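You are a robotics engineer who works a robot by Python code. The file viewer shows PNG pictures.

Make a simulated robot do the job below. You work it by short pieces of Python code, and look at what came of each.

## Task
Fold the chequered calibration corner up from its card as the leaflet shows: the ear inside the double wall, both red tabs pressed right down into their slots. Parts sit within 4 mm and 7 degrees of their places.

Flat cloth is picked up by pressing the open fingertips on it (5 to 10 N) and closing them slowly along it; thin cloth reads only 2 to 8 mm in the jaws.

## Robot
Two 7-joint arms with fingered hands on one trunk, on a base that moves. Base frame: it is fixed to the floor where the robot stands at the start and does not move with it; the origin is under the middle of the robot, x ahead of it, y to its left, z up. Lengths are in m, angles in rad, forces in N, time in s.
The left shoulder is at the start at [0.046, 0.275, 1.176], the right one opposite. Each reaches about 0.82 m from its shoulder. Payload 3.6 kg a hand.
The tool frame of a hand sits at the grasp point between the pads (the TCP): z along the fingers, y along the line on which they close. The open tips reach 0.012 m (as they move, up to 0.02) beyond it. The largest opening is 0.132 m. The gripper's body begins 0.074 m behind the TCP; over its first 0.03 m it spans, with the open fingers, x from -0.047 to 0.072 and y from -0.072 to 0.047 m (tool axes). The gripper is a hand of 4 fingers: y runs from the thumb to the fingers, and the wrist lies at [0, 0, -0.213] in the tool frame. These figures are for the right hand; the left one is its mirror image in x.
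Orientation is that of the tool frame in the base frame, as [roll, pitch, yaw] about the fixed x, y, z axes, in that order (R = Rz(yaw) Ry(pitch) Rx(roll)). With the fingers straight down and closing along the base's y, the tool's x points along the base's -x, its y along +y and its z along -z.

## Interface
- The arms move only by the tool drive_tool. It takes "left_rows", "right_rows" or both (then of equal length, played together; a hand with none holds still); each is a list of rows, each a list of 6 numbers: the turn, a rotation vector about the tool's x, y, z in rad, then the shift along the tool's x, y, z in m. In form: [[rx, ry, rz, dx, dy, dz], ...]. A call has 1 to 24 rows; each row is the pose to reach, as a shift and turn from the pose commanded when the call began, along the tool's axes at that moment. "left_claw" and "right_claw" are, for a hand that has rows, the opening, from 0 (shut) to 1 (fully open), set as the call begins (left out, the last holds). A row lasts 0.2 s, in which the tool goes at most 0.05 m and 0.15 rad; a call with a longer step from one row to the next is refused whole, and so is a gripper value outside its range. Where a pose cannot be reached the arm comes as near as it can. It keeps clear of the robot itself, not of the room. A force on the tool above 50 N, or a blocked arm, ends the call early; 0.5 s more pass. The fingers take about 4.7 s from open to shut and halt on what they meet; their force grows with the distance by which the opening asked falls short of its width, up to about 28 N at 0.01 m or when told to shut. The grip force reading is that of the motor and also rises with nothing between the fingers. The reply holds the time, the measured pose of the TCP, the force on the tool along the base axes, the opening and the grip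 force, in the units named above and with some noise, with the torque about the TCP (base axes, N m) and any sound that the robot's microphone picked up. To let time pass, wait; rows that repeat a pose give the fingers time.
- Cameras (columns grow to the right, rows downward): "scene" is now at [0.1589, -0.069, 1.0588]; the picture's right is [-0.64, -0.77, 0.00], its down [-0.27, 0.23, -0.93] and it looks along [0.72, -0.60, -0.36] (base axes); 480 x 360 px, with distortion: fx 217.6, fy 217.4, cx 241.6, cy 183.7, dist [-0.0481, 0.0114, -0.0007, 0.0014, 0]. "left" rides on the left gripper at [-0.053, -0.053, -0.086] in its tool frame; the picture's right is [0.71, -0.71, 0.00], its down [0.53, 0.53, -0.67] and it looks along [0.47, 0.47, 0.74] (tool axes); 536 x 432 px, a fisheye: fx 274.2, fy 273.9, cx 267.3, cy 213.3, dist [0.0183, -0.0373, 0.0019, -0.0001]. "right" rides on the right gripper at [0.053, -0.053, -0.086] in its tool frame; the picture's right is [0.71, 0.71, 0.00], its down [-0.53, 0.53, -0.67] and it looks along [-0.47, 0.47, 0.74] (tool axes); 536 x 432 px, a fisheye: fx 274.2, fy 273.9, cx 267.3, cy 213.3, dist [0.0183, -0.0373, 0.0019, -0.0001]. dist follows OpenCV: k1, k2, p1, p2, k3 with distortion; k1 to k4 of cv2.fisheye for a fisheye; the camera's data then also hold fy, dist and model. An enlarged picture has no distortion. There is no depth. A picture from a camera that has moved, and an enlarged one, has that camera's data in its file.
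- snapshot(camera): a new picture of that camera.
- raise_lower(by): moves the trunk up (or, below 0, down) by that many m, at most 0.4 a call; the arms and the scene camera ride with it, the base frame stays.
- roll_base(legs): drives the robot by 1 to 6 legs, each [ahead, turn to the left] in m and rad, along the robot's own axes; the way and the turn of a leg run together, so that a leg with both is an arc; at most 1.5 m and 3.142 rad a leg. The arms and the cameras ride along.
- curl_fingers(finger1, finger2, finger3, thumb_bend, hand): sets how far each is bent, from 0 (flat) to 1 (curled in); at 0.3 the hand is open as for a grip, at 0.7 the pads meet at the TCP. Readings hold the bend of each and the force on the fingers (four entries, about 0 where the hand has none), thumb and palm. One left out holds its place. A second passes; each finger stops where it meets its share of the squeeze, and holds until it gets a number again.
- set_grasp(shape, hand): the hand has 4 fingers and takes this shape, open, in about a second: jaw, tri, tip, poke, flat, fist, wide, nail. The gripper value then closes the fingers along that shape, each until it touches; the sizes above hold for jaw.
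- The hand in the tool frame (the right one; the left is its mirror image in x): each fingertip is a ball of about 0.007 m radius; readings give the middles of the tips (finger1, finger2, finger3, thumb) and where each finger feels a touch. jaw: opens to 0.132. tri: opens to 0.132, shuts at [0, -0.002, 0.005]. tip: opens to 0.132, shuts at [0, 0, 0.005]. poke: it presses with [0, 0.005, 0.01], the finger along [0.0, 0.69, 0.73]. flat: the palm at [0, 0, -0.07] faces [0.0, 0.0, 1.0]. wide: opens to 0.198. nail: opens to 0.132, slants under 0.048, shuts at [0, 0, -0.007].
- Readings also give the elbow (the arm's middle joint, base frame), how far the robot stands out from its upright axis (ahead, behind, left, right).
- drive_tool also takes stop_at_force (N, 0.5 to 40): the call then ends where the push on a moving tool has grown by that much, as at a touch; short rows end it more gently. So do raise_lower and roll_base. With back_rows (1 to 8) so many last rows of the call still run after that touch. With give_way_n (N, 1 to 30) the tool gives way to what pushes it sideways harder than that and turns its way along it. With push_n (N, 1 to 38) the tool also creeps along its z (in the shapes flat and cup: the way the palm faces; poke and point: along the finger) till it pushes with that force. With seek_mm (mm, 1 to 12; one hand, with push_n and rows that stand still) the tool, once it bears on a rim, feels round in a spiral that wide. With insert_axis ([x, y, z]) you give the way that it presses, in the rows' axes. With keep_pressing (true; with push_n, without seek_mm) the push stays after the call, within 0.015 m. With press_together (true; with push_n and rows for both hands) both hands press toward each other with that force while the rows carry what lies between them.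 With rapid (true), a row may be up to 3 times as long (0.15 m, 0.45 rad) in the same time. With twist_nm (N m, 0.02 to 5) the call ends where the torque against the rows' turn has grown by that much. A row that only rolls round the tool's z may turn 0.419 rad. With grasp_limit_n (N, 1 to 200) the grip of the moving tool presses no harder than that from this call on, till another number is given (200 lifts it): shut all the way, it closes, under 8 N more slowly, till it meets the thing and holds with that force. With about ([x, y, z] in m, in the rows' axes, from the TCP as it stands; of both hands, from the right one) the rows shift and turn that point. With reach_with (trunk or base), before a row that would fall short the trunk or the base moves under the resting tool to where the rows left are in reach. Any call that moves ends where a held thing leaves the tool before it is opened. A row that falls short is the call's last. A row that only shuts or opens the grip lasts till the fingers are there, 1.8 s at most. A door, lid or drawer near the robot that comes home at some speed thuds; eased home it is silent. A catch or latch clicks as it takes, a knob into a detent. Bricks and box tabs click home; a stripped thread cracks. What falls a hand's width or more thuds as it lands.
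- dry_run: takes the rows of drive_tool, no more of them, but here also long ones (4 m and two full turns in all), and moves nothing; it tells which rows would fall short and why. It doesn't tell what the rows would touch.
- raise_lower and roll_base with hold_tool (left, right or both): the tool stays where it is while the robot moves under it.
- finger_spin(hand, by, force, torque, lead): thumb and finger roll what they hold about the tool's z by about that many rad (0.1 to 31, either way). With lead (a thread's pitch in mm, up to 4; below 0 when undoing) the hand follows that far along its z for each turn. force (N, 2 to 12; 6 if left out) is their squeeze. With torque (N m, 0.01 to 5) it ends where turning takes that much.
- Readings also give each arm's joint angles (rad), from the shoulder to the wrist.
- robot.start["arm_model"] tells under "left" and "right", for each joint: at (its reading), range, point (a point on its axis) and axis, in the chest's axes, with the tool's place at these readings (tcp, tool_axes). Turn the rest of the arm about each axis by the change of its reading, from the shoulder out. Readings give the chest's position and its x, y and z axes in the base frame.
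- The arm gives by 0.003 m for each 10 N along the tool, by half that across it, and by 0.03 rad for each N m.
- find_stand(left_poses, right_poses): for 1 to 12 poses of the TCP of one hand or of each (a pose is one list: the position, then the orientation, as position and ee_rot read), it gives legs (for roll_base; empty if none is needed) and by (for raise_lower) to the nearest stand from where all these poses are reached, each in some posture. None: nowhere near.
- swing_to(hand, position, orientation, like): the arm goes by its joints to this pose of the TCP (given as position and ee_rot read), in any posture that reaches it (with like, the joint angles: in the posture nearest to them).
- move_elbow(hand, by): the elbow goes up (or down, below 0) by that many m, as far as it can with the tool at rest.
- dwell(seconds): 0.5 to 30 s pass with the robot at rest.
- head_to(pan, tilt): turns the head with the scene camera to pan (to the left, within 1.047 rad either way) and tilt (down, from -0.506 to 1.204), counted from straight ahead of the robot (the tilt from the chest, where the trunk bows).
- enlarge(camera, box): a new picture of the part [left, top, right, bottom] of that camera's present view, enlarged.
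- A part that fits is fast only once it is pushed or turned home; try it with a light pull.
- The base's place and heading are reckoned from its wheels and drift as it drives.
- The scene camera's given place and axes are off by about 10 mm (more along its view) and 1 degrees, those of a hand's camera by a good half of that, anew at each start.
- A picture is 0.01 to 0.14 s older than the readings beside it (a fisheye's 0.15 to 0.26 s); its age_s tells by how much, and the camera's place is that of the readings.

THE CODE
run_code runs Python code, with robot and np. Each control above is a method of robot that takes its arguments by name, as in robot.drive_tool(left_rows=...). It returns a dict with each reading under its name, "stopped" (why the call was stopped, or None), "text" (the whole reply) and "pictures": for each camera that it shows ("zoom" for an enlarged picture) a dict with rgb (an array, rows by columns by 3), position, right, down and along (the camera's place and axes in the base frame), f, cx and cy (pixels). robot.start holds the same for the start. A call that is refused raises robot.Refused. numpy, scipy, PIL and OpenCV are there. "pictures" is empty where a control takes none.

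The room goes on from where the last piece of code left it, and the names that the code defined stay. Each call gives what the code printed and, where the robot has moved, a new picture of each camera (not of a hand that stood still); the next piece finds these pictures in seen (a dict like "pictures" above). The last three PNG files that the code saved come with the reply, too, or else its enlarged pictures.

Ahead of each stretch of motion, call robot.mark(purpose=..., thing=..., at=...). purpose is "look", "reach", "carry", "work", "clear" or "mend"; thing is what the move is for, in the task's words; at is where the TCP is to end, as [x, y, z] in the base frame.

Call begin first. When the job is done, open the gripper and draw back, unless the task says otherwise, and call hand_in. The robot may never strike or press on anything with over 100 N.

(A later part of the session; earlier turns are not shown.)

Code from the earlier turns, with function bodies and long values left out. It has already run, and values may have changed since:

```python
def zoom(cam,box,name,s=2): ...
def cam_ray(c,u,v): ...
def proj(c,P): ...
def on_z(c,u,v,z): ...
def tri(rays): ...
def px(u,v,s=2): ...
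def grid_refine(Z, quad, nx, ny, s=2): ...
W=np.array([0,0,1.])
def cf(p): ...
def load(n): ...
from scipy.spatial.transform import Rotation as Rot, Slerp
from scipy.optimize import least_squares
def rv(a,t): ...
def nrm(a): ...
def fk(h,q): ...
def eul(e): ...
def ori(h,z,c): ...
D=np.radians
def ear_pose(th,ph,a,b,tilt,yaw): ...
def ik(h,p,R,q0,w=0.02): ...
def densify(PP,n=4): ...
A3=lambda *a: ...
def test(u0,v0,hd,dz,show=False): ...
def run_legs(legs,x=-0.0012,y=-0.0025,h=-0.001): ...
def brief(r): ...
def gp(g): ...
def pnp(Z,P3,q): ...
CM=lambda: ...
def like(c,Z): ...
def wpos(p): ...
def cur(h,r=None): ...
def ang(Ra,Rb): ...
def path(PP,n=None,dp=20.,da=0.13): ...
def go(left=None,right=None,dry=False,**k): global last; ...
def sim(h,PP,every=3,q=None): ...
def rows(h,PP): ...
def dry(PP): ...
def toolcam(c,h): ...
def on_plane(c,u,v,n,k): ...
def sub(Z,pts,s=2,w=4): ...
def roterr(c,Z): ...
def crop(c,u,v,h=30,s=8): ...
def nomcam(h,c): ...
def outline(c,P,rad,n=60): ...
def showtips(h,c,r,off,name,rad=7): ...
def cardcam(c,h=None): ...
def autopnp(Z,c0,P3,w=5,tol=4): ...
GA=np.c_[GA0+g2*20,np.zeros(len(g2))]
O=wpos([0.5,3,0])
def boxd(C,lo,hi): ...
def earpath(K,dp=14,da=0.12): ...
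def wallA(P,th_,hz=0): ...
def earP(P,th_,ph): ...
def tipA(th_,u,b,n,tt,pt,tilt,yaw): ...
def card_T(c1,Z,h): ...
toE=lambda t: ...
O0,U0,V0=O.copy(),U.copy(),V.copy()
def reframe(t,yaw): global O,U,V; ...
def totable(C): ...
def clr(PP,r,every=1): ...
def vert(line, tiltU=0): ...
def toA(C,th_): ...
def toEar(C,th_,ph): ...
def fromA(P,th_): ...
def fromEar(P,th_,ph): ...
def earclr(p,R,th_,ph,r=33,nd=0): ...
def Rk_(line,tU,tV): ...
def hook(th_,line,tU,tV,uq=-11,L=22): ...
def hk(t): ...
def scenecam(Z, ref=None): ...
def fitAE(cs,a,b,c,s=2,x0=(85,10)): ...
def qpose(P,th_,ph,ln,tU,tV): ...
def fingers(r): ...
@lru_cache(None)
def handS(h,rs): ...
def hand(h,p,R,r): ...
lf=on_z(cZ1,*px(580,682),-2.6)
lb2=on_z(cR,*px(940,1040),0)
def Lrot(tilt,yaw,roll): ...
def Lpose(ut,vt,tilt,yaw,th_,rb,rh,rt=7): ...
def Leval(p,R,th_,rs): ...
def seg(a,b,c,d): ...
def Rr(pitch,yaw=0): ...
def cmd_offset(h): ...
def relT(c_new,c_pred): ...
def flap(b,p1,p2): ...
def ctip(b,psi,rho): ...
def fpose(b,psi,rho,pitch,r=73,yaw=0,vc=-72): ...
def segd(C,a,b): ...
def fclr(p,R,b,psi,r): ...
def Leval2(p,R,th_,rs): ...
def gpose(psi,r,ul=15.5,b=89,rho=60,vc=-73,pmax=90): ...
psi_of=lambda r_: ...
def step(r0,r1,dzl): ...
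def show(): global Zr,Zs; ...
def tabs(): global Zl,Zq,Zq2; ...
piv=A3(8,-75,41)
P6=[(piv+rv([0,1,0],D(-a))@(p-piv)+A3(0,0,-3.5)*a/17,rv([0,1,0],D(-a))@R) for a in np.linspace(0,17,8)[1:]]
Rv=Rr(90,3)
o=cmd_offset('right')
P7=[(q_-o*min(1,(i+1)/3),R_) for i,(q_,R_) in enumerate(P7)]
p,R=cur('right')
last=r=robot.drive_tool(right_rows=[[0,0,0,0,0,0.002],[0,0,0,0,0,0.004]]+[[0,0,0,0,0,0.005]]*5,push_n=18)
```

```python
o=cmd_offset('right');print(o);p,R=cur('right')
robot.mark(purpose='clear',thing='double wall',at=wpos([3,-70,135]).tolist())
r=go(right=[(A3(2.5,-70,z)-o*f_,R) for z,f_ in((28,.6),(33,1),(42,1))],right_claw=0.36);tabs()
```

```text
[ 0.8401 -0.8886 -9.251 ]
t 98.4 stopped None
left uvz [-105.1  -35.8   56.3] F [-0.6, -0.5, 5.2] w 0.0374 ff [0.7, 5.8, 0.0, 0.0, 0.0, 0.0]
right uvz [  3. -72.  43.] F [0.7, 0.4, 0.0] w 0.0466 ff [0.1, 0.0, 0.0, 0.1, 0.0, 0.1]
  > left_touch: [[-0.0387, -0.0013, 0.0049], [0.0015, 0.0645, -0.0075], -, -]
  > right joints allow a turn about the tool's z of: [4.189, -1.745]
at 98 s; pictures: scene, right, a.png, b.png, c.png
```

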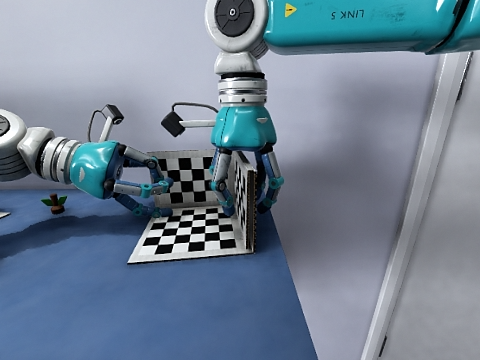

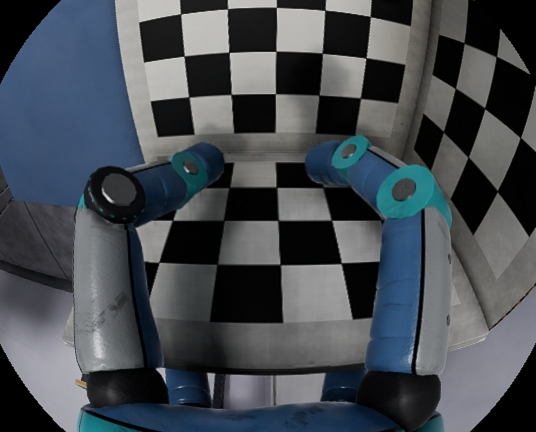

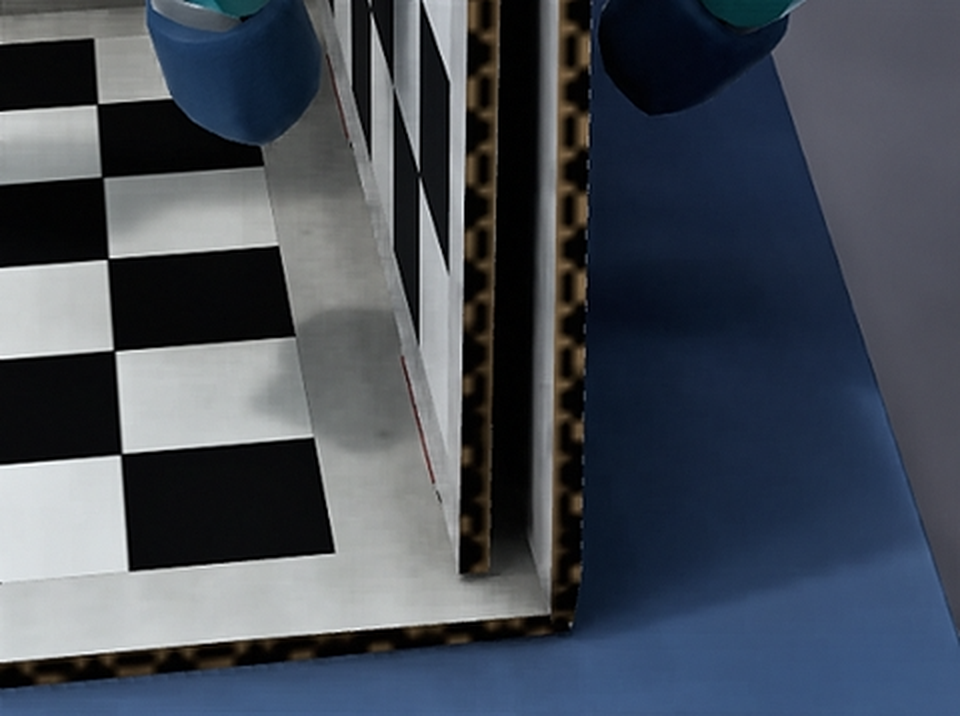

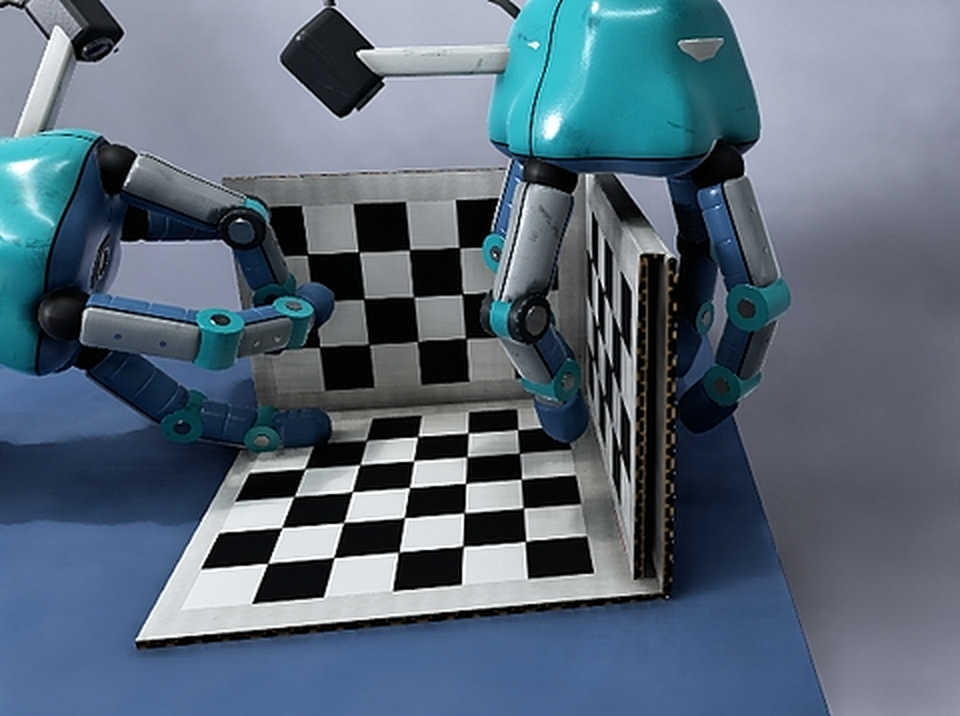

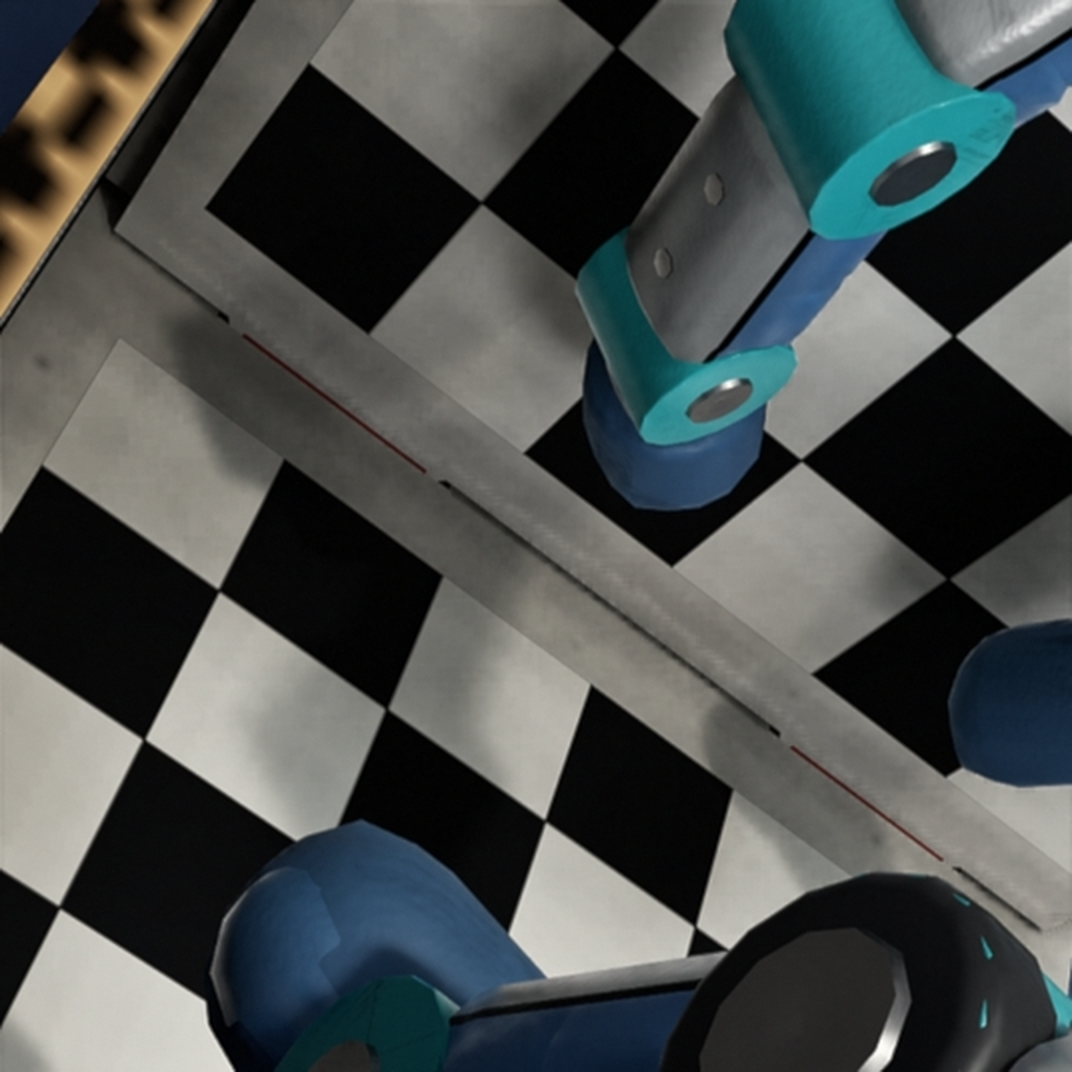

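```python
oL=cmd_offset('left');pl,Rl=cur('left');p,R=cur('right');print(oL)
PLx=path([(pl,Rl),(pl+A3(0,2,8),Rl)],n=3)+path([(pl+A3(0,2,8),Rl),(pl+A3(-6,5,30),Rl),(pl+A3(-16,4,72),Rl),(pl+A3(-24,-12,100),Rl)],n=9)
PLx=[(q_-oL*min(1,(i+1)/2),R_) for i,(q_,R_) in enumerate(PLx)]
PRx=path([(p,R),(A3(3,-73,122),R),(A3(25,-78,160),Rr(85,3))],n=12)
t=robot.dry_run(left_rows=rows('left',PLx),right_rows=rows('right',PRx))['text'];print(t.split('\n')[0]);assert t.startswith('every')
robot.mark(purpose='clear',thing='calibration corner',at=wpos(PRx[-1][0]).tolist())
r=go(left=PLx,right=PRx,left_claw=0.75,right_claw=0.75)
Zs5=zoom('scene',[110,135,295,275],'a.png',3)
```

```text
[ 0.7429 -1.1639 -2.2262]
every row is in reach
t 101.3 stopped None
left uvz [-128.2  -47.9  156.6] F [0.4, 1.1, -0.8] w 0.1006 ff [0.1, 0.0, 0.0, 0.0, 0.0, 0.1]
right uvz [ 25.3 -76.4 158.6] F [-0.7, -0.2, 0.2] w 0.0981 ff [0.0, 0.0, 0.1, 0.0, 0.0, 0.0]
  > left joints allow a turn about the tool's z of: [2.094, -5.76]
  > right joints allow a turn about the tool's z of: [4.189, -1.745]
at 101 s; pictures: scene, right, left, a.png
```

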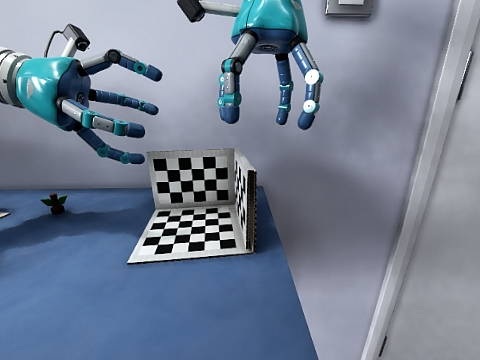

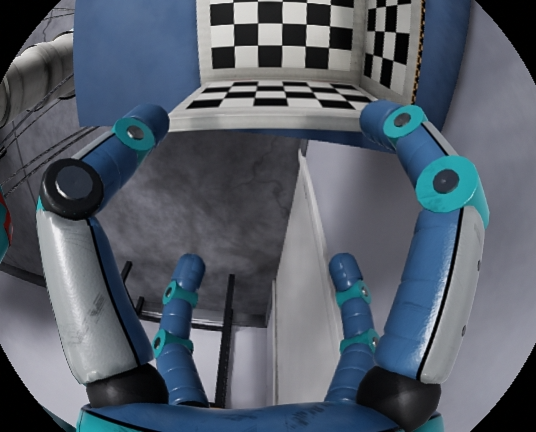

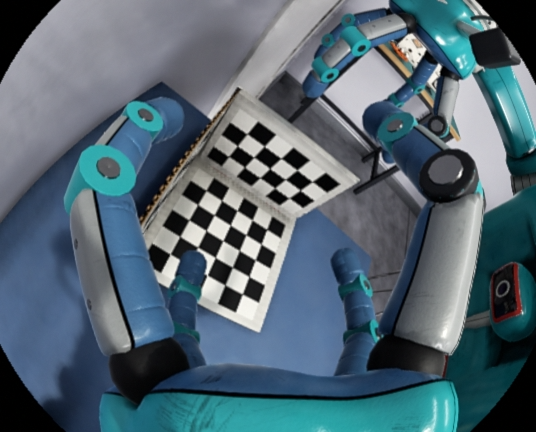

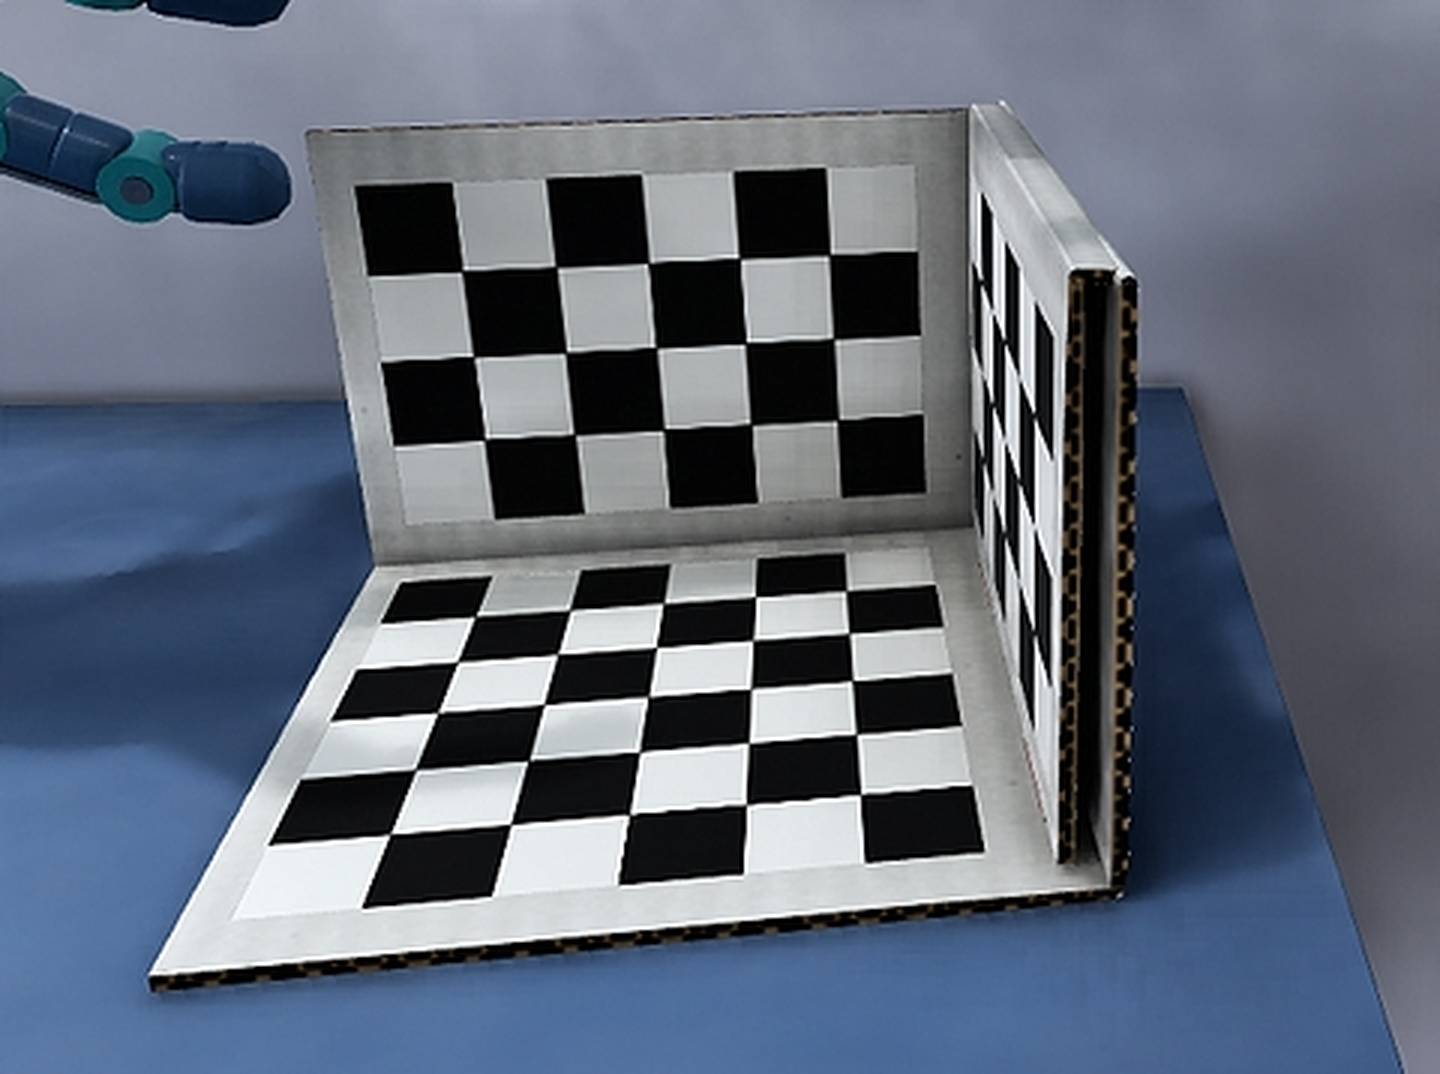

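```python
g,qs,e=grid_refine(Zs5,[(232,920),(984,851),(930,546),(399,583)],6,6,3);print(e)
cS5,e=pnp(Zs5,gp(g),qs);print(e)
g2,qa5,e=grid_refine(Zs5,[(406,524),(926,493),(917,165),(356,187)],6,4,3);print(e)
def joint(Z,c0,Pb_,qb_,PA_,qa__):
    M0=np.array([c0['right'],c0['down'],c0['along']])
    def cam(x):
        c=dict(c0);c['position']=c0['position']+x[:3];c['right'],c['down'],c['along']=M0@Rot.from_rotvec(x[3:6]).as_matrix();return c
    s=least_squares(lambda x:np.r_[(proj(cam(x),Pb_)-qb_).ravel(),(proj(cam(x),fromA(PA_,x[6])+[0,x[7],x[8]])-qa__).ravel(),0.1*x[7:9]],[0]*6+[89,0,0]);print('theta',s.x[6:],np.abs(s.fun).max());return cam(s.x)
cS5=joint(Zs5,cS5,gp(g),qs,GA,qa5)
print('B',on_plane(cS5,*px(1130,284,3),[0,1,0],-145),on_plane(cS5,*px(1121,884,3),[0,1,0],-144),'C',on_plane(cS5,*px(1077,278,3),[0,1,0],-139),on_plane(cS5,*px(1067,862,3),[0,1,0],-139))
Zr=zoom('right',[190,0,440,140],'a.png');Zl=zoom('left',[140,80,370,335],'b.png')
```

```text
0.53071594
0.33176676215430234
0.50935364
theta [91.0679  0.5211 -1.145 ] 0.3285517589798701
B [   2.8996 -145.      101.2597] [   2.8347 -144.        0.1208] C [  -3.6561 -139.      100.7567] [  -5.2038 -139.        1.5963]
at 101 s; pictures: a.png, b.png
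```

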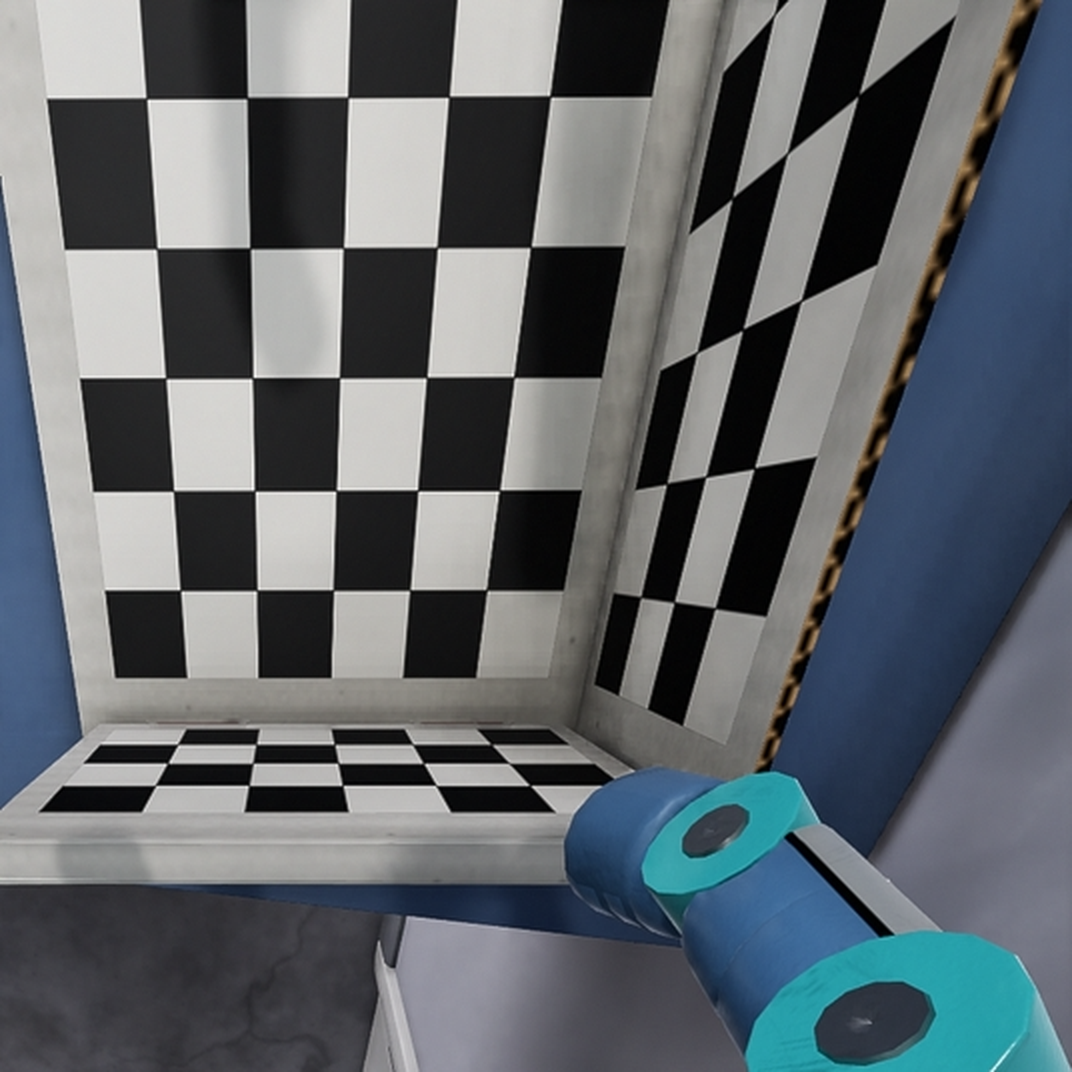

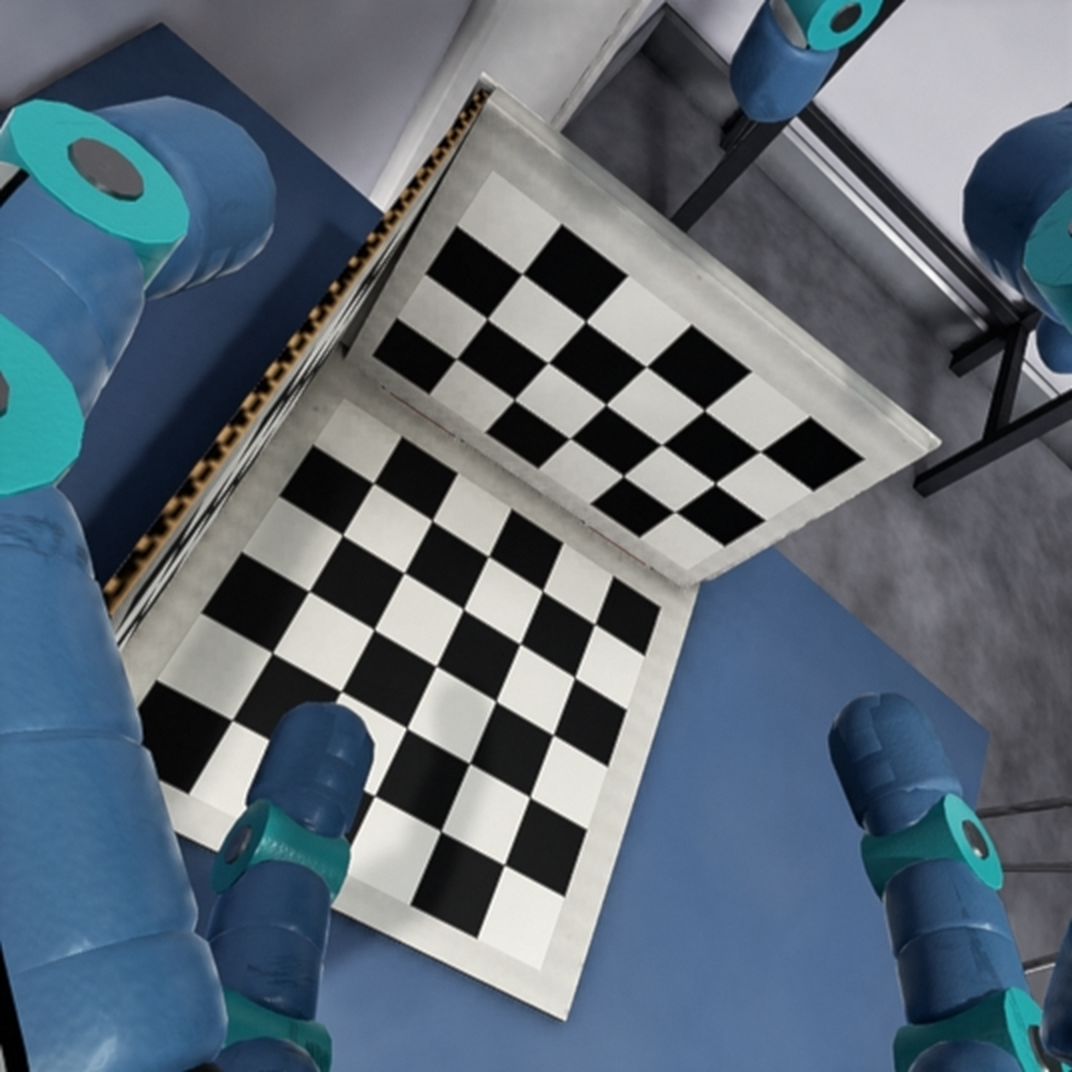

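```python
pl,Rl=cur('left');p,R=cur('right')
PLx=path([(pl,Rl),(A3(-165,-130,230),Rl)],n=9);PRx=path([(p,R),(A3(170,-130,190),Rr(35,-10))],n=9)
t=robot.dry_run(left_rows=rows('left',PLx),right_rows=rows('right',PRx))['text'];print(t.split('\n')[0]);assert t.startswith('every')
robot.mark(purpose='clear',thing='calibration corner',at=wpos(PRx[-1][0]).tolist())
r=go(left=PLx,right=PRx,left_claw=1.0,right_claw=1.0)
Zs6=zoom('scene',[110,135,295,275],'a.png',3)
g,qs,e=grid_refine(Zs6,[(232,920),(984,851),(930,546),(399,583)],6,6,3);c6_,e2=pnp(Zs6,gp(g),qs)
g2,qa6,e3=grid_refine(Zs6,[(406,524),(926,493),(917,165),(356,187)],6,4,3);print(e,e2,e3);joint(Zs6,c6_,gp(g),qs,GA,qa6)
Zq=zoom('scene',[215,205,280,260],'b.png');Zr=zoom('right',[150,0,420,200],'c.png')
cc=cardcam(Zr,'right');fromtable=lambda P:(np.array(P)/1000@np.array([U0,V0,W])+O0-O)@CM().T*1000
print(proj(cc,fromtable([lf,lb2]))*2)
```

```text
every row is in reach
t 103.6 stopped None
left uvz [-167.1 -129.5  231.4] F [0.0, -0.3, 0.4] w 0.1318 ff [0.1, 0.0, 0.0, 0.1, 0.1, 0.0]
right uvz [ 170.9 -130.   190.6] F [0.1, 0.1, -0.2] w 0.1318 ff [0.0, 0.0, 0.0, 0.0, 0.1, 0.0]
  > left joints allow a turn about the tool's z of: [2.443, -5.236]
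  > right joints allow a turn about the tool's z of: [5.585, -1.745]
0.6294861 0.31962158549686137 0.87475586
theta [90.7649  0.375  -1.1648] 0.3056958556411473
[[185.6433  84.6446]
 [503.1117  94.7356]]
at 104 s; pictures: scene, right, left, a.png, b.png, c.png
```

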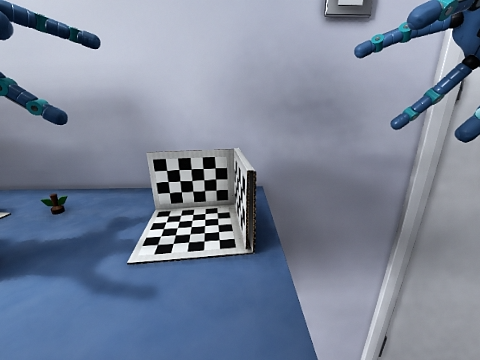

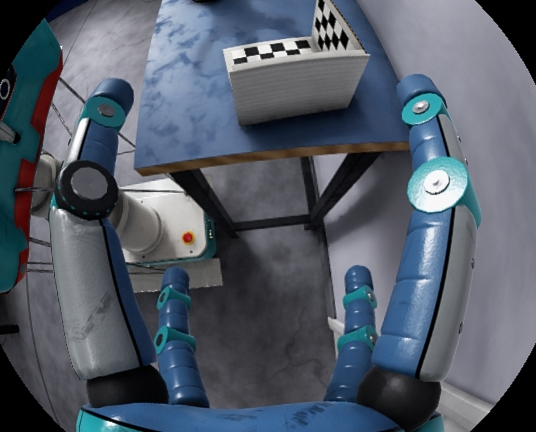

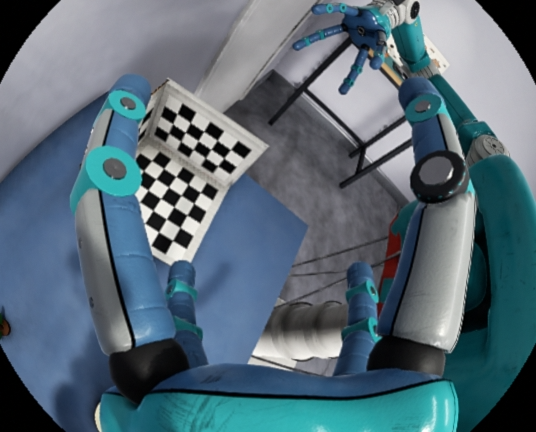

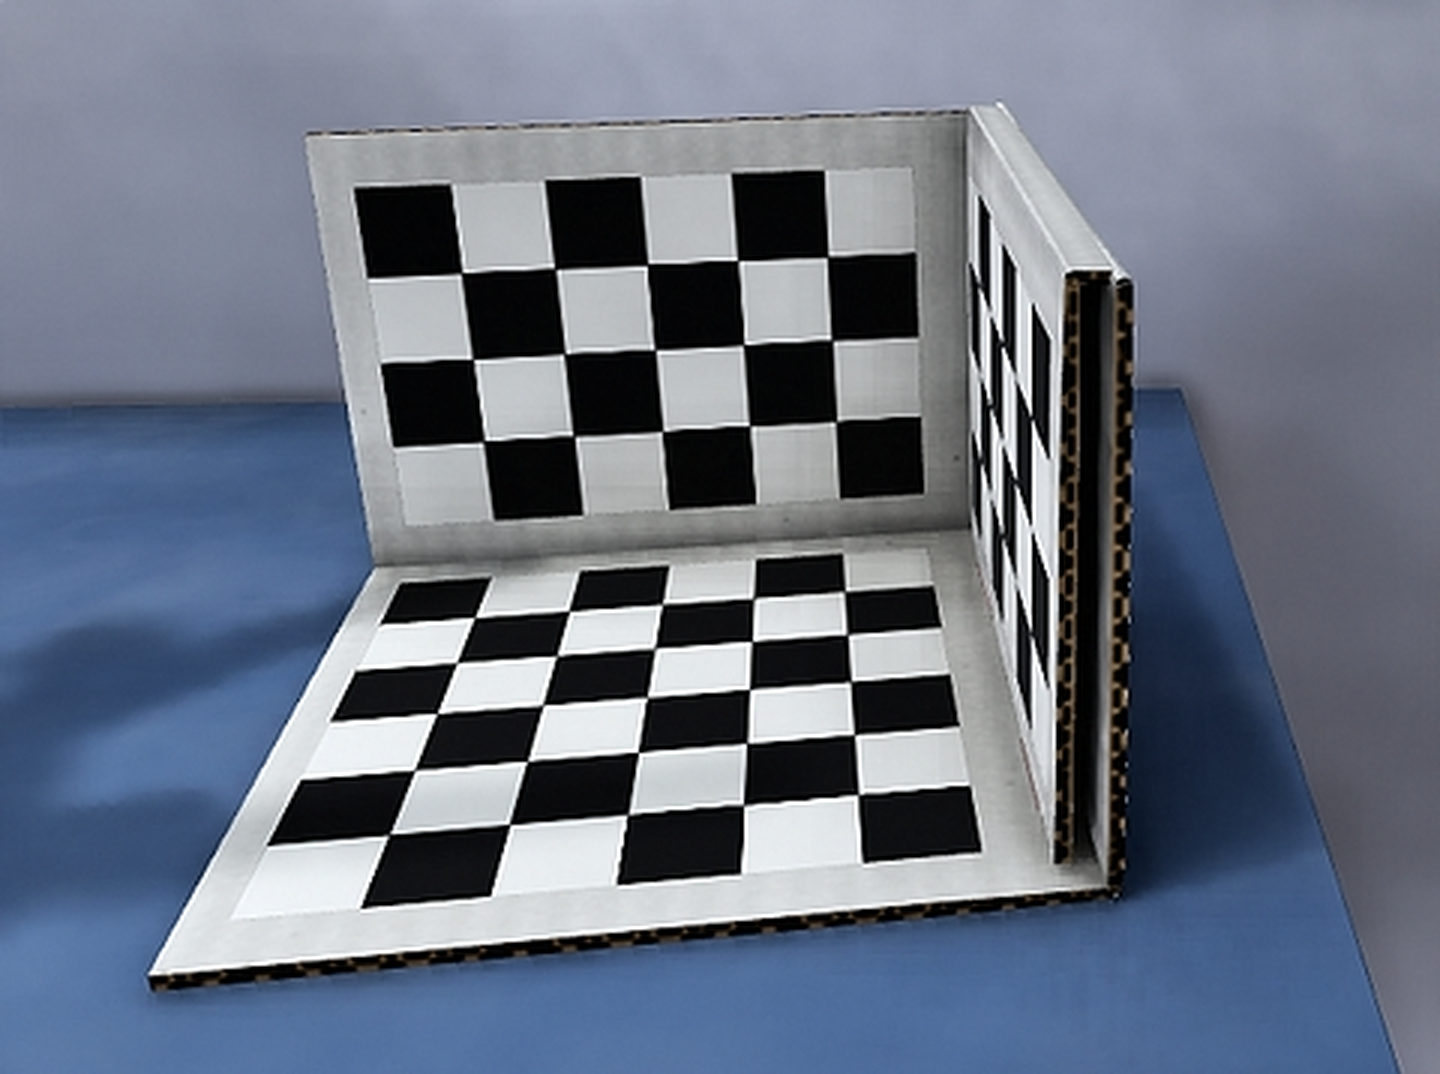

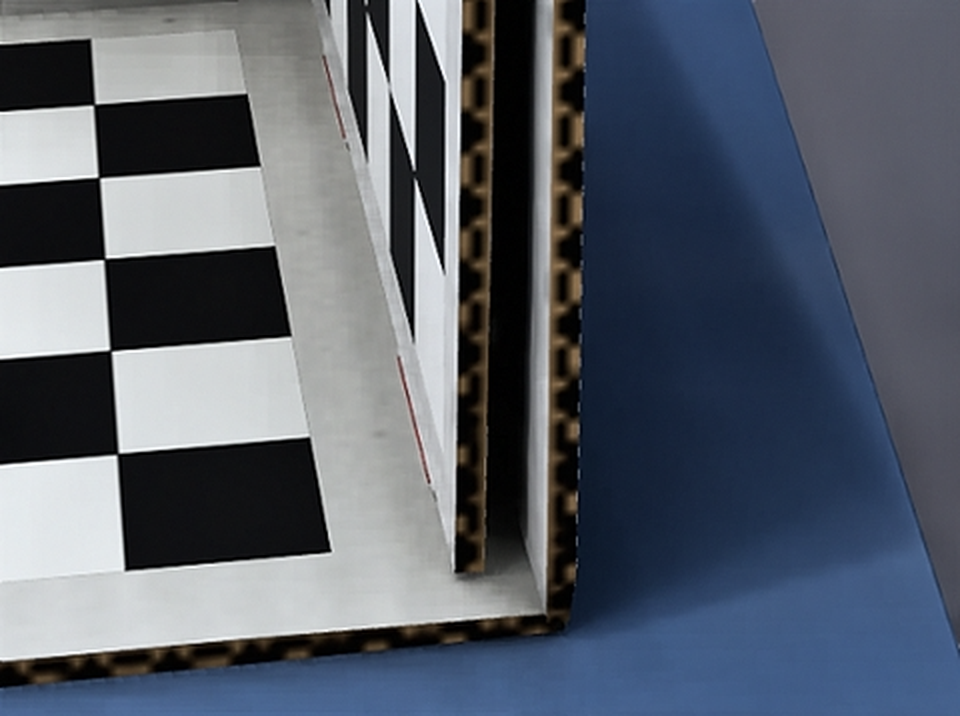

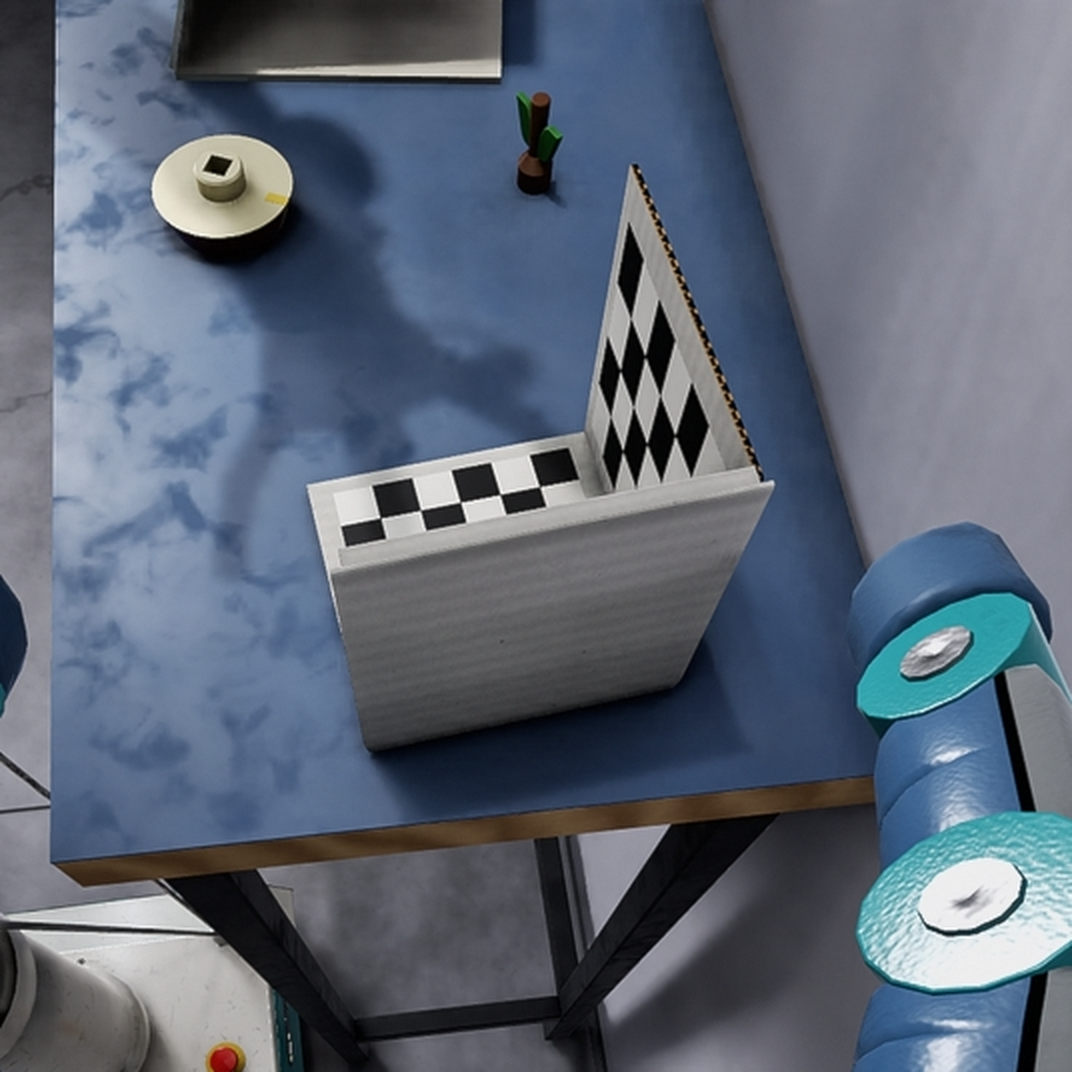

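Request:
hand_in()

```text
Handed in.
```

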